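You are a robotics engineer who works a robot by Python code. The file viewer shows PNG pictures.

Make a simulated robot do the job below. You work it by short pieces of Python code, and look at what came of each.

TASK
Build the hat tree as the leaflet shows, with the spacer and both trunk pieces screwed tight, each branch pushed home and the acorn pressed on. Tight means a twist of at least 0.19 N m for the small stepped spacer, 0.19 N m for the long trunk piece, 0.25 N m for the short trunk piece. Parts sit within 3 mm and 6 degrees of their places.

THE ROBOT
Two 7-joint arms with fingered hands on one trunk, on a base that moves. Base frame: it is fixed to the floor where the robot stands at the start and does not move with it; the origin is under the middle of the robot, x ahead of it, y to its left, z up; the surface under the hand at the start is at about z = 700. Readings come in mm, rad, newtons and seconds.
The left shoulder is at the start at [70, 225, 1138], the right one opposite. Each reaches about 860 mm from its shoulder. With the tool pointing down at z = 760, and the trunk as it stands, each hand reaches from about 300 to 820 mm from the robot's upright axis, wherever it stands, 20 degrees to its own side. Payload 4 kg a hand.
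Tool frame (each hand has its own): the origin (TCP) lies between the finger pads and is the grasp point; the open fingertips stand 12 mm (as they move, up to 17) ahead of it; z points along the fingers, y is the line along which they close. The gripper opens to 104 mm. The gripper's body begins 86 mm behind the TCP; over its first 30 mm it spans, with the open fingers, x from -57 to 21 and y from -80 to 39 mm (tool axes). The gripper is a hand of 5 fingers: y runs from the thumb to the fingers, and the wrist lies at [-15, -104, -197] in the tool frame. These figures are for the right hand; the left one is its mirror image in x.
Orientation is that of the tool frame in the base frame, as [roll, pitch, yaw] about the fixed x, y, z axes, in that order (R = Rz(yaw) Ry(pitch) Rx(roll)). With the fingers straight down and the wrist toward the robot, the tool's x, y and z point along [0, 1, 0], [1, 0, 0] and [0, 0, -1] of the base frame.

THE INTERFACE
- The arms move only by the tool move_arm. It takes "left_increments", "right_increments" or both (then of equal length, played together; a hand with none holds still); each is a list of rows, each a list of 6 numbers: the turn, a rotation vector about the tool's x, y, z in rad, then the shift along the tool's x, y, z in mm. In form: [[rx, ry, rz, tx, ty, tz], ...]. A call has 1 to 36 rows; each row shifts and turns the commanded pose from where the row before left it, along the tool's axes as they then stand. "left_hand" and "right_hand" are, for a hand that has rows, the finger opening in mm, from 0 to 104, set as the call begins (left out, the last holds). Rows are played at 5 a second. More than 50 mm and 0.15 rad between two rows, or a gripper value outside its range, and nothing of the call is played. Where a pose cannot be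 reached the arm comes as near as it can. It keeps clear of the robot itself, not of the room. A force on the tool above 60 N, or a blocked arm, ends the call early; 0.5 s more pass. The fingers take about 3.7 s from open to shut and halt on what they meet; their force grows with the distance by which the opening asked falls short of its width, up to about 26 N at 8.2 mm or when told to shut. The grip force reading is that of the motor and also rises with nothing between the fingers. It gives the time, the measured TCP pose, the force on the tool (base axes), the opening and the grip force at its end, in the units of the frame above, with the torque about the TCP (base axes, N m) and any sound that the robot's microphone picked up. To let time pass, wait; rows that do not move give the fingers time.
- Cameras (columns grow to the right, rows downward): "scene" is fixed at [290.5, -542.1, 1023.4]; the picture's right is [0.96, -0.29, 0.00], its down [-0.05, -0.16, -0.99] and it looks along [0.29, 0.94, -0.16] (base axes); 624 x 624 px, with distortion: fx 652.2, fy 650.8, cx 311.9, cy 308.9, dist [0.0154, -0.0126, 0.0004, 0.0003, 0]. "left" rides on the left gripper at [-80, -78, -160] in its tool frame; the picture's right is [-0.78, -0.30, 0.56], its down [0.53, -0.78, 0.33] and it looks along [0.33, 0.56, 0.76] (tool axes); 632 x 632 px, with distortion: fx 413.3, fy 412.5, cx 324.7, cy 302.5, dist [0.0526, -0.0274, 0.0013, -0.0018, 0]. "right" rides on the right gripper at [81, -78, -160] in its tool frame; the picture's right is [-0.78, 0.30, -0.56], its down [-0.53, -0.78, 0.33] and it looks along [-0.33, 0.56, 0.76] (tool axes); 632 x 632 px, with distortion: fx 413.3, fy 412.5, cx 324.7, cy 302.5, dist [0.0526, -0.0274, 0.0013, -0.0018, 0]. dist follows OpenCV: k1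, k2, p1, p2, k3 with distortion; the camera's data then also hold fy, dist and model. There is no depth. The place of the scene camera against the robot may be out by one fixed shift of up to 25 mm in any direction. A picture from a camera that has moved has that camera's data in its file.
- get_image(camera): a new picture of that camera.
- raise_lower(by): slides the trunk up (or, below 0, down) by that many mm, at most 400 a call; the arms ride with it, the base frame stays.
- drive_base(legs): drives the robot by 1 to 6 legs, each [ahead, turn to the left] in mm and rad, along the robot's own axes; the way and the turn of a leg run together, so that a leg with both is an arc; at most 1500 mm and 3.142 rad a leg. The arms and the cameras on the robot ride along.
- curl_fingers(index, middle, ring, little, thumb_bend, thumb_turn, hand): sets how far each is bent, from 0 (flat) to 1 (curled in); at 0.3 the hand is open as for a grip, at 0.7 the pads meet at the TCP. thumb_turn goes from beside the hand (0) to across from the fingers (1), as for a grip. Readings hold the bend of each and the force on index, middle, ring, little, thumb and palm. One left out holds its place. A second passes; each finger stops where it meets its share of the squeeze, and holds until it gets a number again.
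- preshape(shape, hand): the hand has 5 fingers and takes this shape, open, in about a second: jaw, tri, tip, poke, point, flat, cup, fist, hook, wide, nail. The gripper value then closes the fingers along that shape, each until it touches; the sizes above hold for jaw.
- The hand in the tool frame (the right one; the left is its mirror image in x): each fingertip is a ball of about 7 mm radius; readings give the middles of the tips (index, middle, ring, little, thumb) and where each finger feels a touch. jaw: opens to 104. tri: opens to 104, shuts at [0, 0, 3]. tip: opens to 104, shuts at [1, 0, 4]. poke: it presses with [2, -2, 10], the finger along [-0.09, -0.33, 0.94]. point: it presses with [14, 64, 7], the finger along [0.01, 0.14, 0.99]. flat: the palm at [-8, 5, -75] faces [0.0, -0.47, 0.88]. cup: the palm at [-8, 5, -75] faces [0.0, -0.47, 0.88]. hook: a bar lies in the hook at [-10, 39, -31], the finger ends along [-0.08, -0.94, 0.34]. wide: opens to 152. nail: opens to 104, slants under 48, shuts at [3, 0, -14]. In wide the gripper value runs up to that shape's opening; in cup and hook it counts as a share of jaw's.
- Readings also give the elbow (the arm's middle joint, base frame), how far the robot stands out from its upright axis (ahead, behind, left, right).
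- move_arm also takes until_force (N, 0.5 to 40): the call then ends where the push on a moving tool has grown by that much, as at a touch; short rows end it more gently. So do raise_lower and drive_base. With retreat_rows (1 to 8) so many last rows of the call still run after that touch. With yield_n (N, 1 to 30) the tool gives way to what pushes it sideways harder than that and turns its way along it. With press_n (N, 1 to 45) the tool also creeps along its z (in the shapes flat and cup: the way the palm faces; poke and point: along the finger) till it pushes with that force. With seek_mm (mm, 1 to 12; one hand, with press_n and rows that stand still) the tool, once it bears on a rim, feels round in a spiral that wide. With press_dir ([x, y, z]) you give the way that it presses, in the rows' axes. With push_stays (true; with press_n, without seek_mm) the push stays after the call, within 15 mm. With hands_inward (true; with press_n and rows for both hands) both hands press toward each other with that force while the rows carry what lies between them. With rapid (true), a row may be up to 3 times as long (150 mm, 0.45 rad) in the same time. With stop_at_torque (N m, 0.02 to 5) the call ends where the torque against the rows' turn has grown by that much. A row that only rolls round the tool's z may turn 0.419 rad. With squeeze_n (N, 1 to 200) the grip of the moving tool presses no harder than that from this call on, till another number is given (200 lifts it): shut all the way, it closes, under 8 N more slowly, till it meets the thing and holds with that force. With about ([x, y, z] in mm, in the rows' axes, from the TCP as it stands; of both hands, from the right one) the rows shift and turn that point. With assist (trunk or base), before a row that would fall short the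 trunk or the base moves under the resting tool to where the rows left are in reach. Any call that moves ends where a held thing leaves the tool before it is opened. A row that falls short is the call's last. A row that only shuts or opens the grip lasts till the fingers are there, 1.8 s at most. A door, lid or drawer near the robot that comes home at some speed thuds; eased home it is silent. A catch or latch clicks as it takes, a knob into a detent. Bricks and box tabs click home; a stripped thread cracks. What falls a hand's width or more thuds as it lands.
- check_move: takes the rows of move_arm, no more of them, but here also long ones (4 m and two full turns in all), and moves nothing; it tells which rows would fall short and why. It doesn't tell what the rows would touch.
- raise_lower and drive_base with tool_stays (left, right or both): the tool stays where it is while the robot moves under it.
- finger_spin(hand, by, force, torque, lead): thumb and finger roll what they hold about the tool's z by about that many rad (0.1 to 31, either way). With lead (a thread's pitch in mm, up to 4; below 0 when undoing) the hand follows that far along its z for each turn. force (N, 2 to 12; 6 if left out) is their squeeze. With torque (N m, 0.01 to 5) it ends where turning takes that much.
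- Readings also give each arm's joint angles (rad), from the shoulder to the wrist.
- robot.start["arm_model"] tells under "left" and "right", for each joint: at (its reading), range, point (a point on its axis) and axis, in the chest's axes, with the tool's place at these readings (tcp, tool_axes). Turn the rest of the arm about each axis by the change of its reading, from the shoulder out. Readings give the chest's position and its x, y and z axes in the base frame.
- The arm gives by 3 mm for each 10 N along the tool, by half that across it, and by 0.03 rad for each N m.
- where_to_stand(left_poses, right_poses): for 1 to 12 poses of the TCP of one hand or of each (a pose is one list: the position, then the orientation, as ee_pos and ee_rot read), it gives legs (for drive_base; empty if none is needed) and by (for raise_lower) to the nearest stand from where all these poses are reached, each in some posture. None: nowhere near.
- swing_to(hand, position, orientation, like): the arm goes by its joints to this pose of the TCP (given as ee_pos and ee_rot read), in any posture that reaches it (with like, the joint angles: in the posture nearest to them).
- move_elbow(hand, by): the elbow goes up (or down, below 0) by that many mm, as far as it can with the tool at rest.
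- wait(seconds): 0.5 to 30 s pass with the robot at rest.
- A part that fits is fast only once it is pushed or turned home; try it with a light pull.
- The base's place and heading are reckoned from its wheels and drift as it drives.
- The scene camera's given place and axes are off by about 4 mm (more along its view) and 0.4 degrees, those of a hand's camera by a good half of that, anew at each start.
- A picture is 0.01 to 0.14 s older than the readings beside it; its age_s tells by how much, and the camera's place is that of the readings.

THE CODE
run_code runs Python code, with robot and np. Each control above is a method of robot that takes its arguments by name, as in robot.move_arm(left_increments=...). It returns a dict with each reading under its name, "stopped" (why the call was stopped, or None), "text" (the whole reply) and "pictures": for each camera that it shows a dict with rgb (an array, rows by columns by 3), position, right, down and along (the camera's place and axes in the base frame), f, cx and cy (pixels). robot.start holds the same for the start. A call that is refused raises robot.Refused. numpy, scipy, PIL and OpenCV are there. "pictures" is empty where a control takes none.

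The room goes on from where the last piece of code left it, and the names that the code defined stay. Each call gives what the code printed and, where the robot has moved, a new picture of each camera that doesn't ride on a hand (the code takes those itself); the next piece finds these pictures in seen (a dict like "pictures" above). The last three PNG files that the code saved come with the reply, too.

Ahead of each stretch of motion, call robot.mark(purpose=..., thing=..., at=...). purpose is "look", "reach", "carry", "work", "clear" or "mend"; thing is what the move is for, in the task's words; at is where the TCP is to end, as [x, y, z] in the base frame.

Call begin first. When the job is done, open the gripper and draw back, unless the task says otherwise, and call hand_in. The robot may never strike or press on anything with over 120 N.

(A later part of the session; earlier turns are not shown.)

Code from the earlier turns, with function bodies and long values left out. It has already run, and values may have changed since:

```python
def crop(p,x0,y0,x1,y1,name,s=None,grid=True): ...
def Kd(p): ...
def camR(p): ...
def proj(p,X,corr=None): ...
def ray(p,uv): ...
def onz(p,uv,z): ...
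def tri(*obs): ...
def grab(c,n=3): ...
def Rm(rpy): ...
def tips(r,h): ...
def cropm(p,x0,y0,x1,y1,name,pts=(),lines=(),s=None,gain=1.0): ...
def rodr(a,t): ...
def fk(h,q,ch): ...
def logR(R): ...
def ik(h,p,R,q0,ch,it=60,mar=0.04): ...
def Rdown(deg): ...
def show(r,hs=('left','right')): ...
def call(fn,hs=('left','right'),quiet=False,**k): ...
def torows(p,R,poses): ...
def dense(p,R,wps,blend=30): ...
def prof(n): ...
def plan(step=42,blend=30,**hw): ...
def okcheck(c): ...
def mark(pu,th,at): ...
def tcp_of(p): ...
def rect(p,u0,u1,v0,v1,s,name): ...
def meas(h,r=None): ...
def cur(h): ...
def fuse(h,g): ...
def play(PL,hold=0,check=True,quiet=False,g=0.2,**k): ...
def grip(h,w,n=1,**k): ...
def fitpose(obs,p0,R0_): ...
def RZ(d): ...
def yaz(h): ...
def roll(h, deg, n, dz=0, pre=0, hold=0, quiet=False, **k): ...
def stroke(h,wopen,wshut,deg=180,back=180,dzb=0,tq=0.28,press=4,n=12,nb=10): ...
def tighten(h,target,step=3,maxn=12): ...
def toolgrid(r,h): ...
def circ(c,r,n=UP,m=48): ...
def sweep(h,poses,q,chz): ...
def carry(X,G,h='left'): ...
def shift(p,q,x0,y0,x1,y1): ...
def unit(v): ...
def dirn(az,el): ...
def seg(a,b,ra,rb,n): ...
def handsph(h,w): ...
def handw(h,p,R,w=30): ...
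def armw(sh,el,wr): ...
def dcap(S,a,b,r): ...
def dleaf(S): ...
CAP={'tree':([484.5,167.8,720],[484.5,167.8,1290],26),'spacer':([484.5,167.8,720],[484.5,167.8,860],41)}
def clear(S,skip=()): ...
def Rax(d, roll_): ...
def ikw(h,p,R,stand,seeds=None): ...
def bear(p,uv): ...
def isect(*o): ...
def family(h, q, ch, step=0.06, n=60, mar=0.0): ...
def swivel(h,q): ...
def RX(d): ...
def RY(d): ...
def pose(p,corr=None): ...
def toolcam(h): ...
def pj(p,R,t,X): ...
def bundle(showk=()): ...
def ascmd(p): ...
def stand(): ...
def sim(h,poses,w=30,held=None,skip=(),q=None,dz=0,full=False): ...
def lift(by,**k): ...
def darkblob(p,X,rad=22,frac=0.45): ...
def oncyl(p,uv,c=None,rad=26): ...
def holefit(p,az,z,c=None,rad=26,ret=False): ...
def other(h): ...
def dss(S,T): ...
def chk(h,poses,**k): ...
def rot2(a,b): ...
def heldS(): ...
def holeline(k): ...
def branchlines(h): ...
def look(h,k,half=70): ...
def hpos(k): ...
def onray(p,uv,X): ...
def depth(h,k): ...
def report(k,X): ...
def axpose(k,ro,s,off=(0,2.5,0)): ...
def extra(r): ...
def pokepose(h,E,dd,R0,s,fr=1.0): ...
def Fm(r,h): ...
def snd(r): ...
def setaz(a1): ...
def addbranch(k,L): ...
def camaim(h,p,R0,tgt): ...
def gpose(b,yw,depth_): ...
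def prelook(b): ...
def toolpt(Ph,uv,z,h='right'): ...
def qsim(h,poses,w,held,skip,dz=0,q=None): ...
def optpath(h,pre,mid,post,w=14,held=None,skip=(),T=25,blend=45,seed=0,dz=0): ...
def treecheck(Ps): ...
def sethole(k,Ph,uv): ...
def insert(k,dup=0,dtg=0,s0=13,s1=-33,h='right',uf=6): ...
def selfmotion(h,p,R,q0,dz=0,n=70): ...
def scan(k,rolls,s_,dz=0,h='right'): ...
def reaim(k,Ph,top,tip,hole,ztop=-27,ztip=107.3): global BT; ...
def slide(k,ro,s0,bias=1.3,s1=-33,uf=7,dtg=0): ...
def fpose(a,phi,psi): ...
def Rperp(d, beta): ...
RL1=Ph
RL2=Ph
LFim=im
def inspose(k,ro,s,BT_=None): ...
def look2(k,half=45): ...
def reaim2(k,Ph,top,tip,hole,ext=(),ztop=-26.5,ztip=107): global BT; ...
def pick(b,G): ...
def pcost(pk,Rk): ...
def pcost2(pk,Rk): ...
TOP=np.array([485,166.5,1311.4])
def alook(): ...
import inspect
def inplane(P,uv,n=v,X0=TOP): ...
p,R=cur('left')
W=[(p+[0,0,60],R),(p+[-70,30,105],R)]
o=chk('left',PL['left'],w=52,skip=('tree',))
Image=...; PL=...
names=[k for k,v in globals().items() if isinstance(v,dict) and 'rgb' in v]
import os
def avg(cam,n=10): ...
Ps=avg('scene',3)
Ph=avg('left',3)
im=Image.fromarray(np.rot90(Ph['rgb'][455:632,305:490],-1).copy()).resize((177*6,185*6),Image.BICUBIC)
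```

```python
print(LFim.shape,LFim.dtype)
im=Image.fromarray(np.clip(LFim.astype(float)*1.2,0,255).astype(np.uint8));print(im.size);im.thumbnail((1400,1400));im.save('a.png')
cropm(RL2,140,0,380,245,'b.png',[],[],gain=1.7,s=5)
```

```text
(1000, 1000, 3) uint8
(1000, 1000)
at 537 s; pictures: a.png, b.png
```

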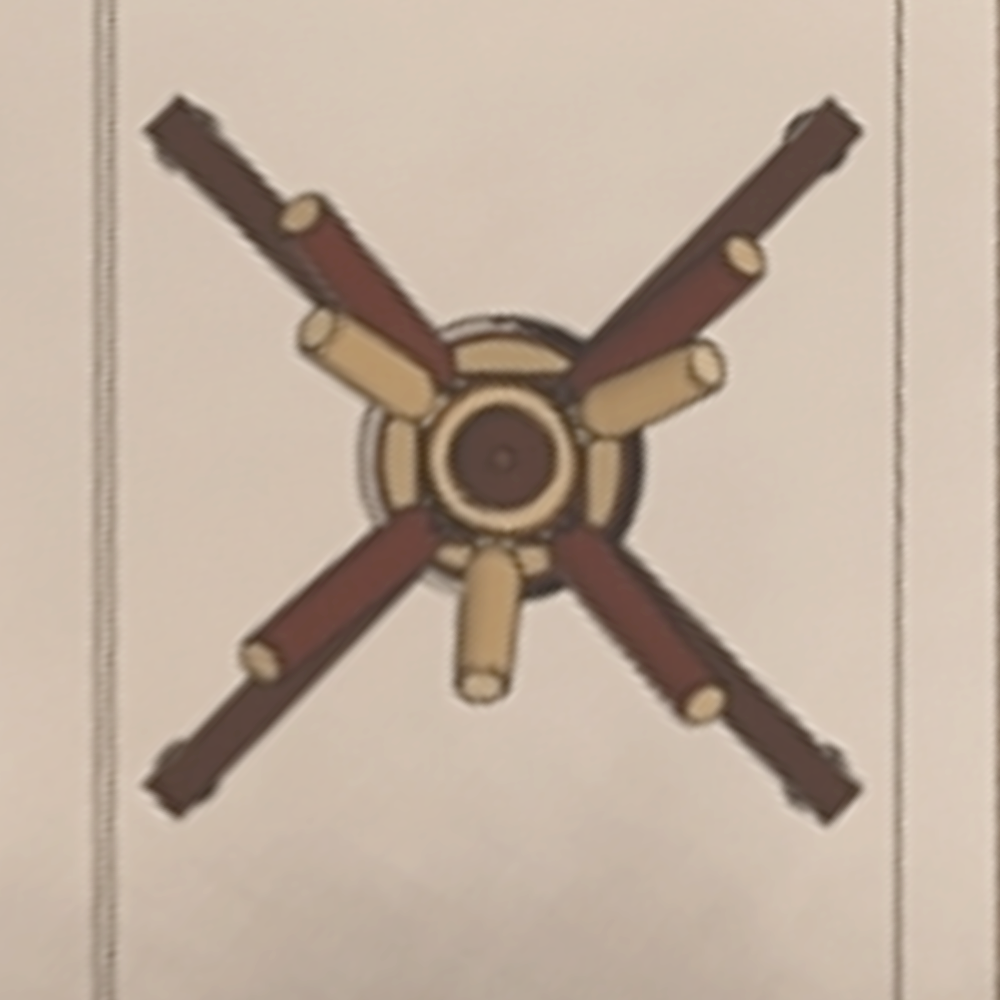

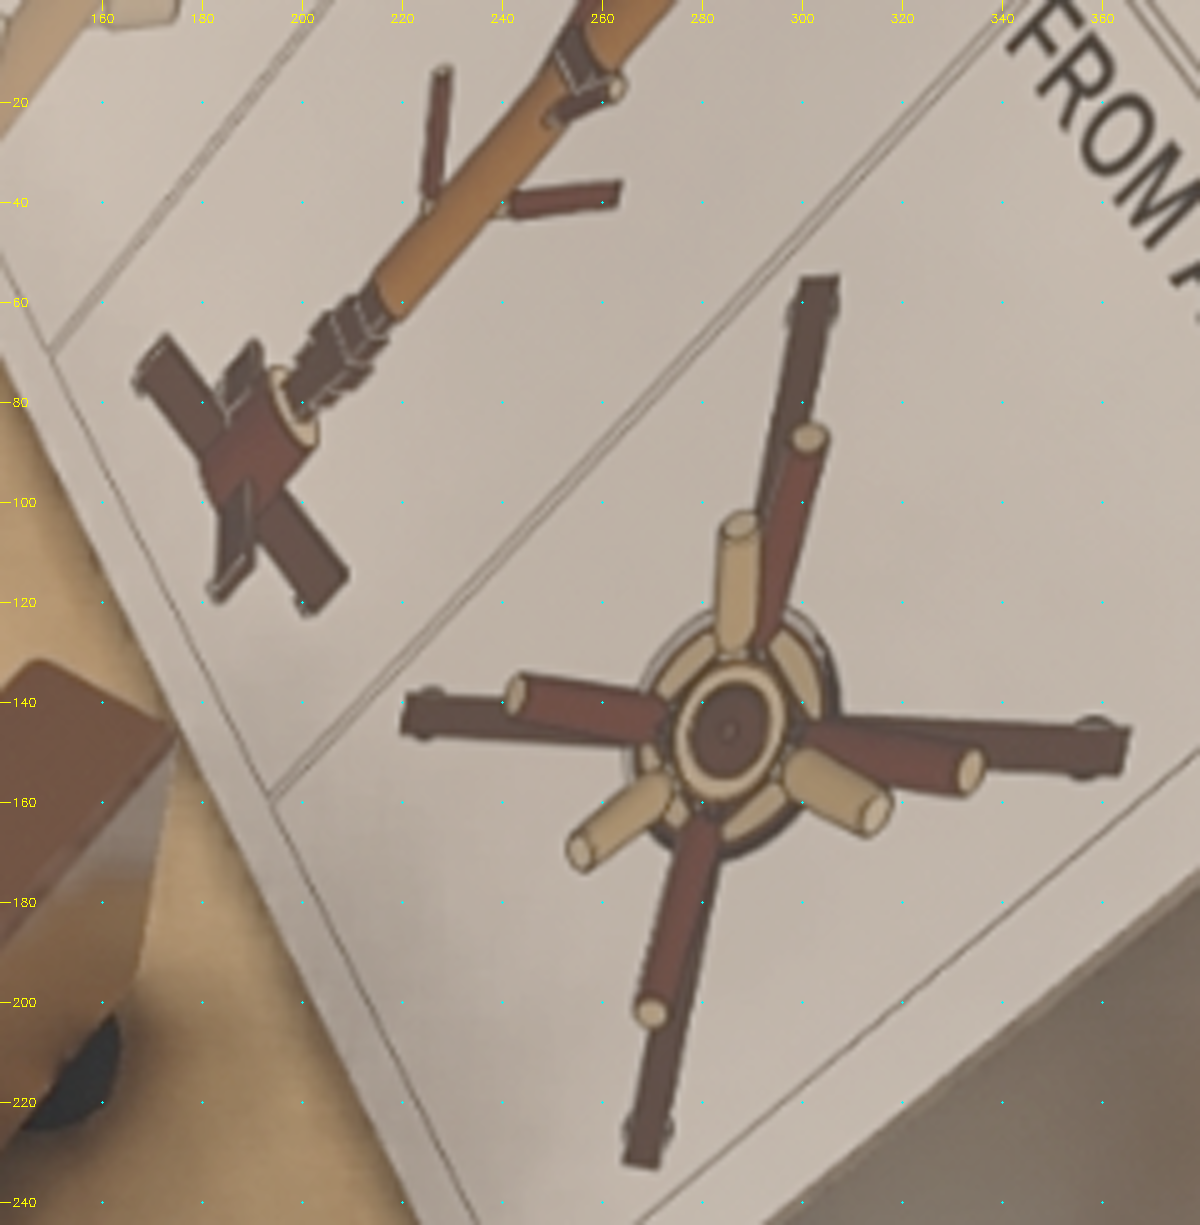

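```python
Pg=avg('right',2)
E={}
for k in ('h1','h2','h3','h4','s1','s2','s3'):
    a,b,_=CAP[k];d=unit(b-a);E[k]=(a+d*(105.3 if k[0]=='h' else 65),d)
pts=[e for e,d in E.values()];cs=[circ(e,9,d) for e,d in E.values()]
cropm(Ps,200,0,420,260,'a.png',pts,cs,gain=1.4,s=4)
cropm(Ph,310,300,560,520,'c.png',pts,cs,gain=1.4,s=4)
cropm(Pg,50,270,300,460,'b.png',pts,cs,gain=1.4,s=4)
for h,w in (('left',52),('right',32)):
    p,R=meas(h);print(h,clear(handw(h,p,R,w),()))
```

```text
left (111, 'tree')
right (163, 'tree')
at 537 s; pictures: a.png, c.png, b.png
```

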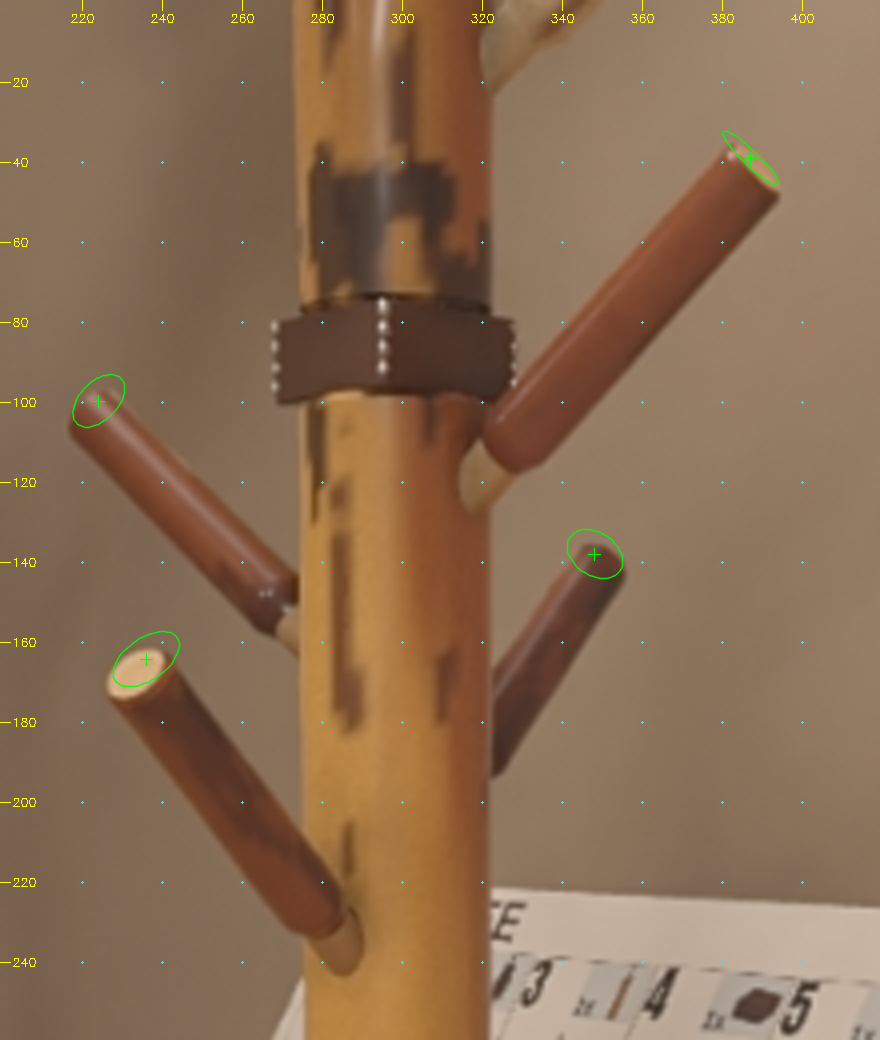

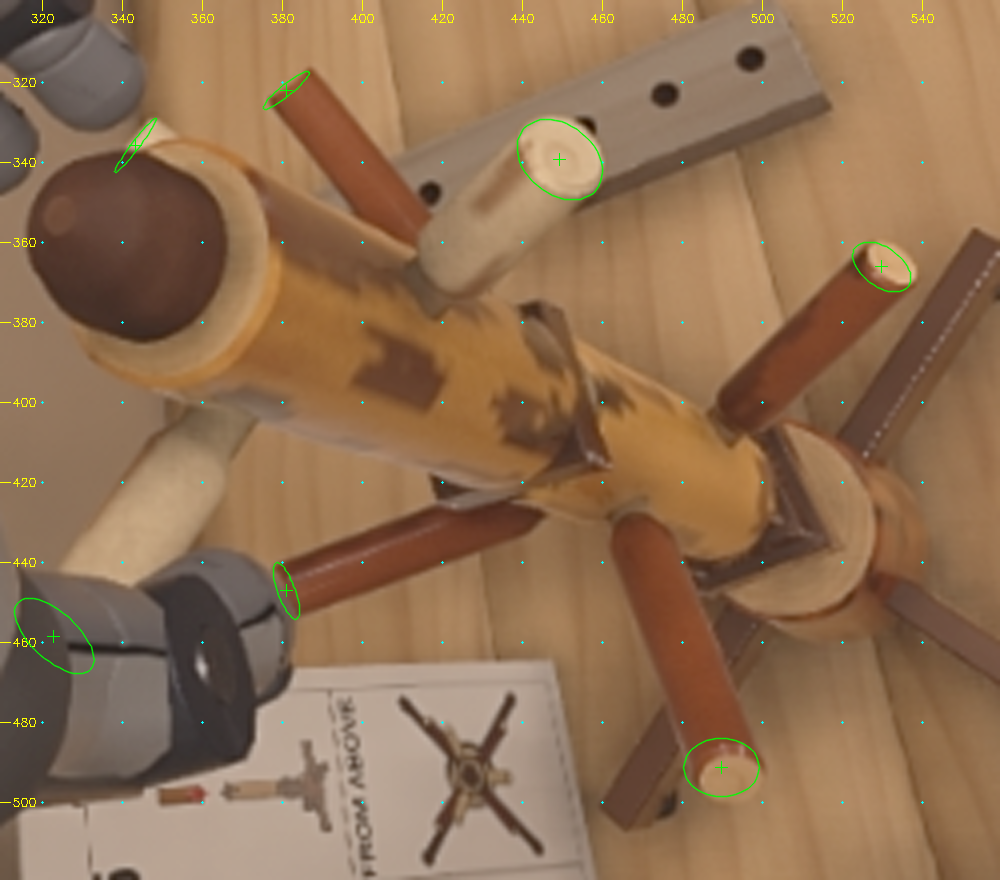

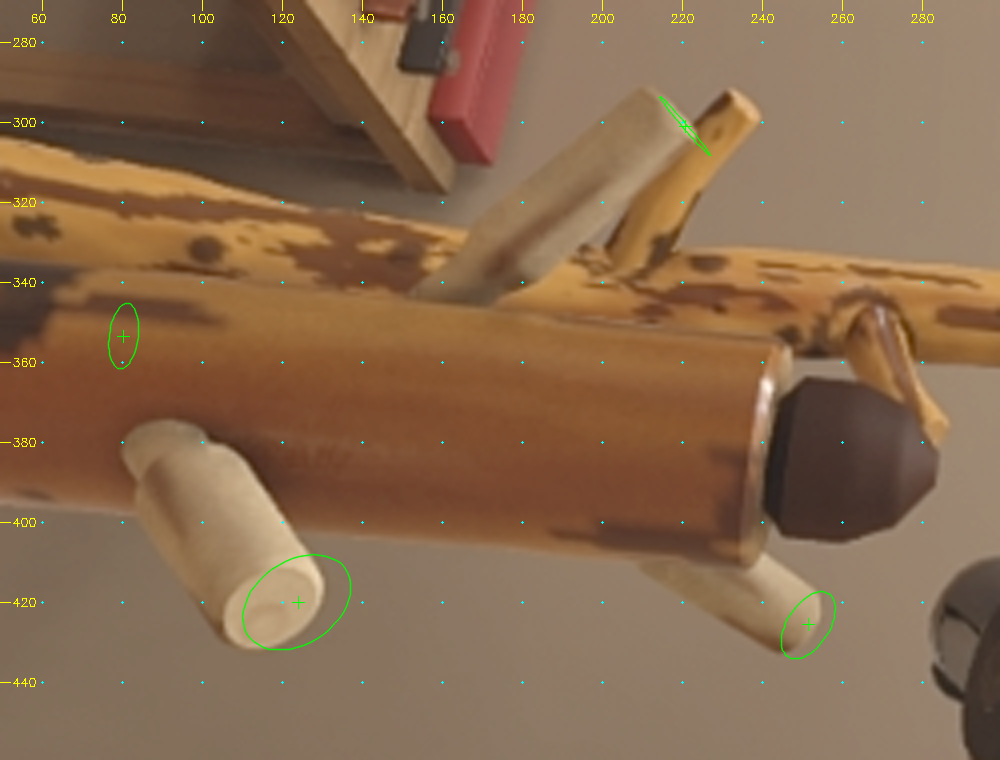

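Request:
hand_in()

```text
Handed in.
```

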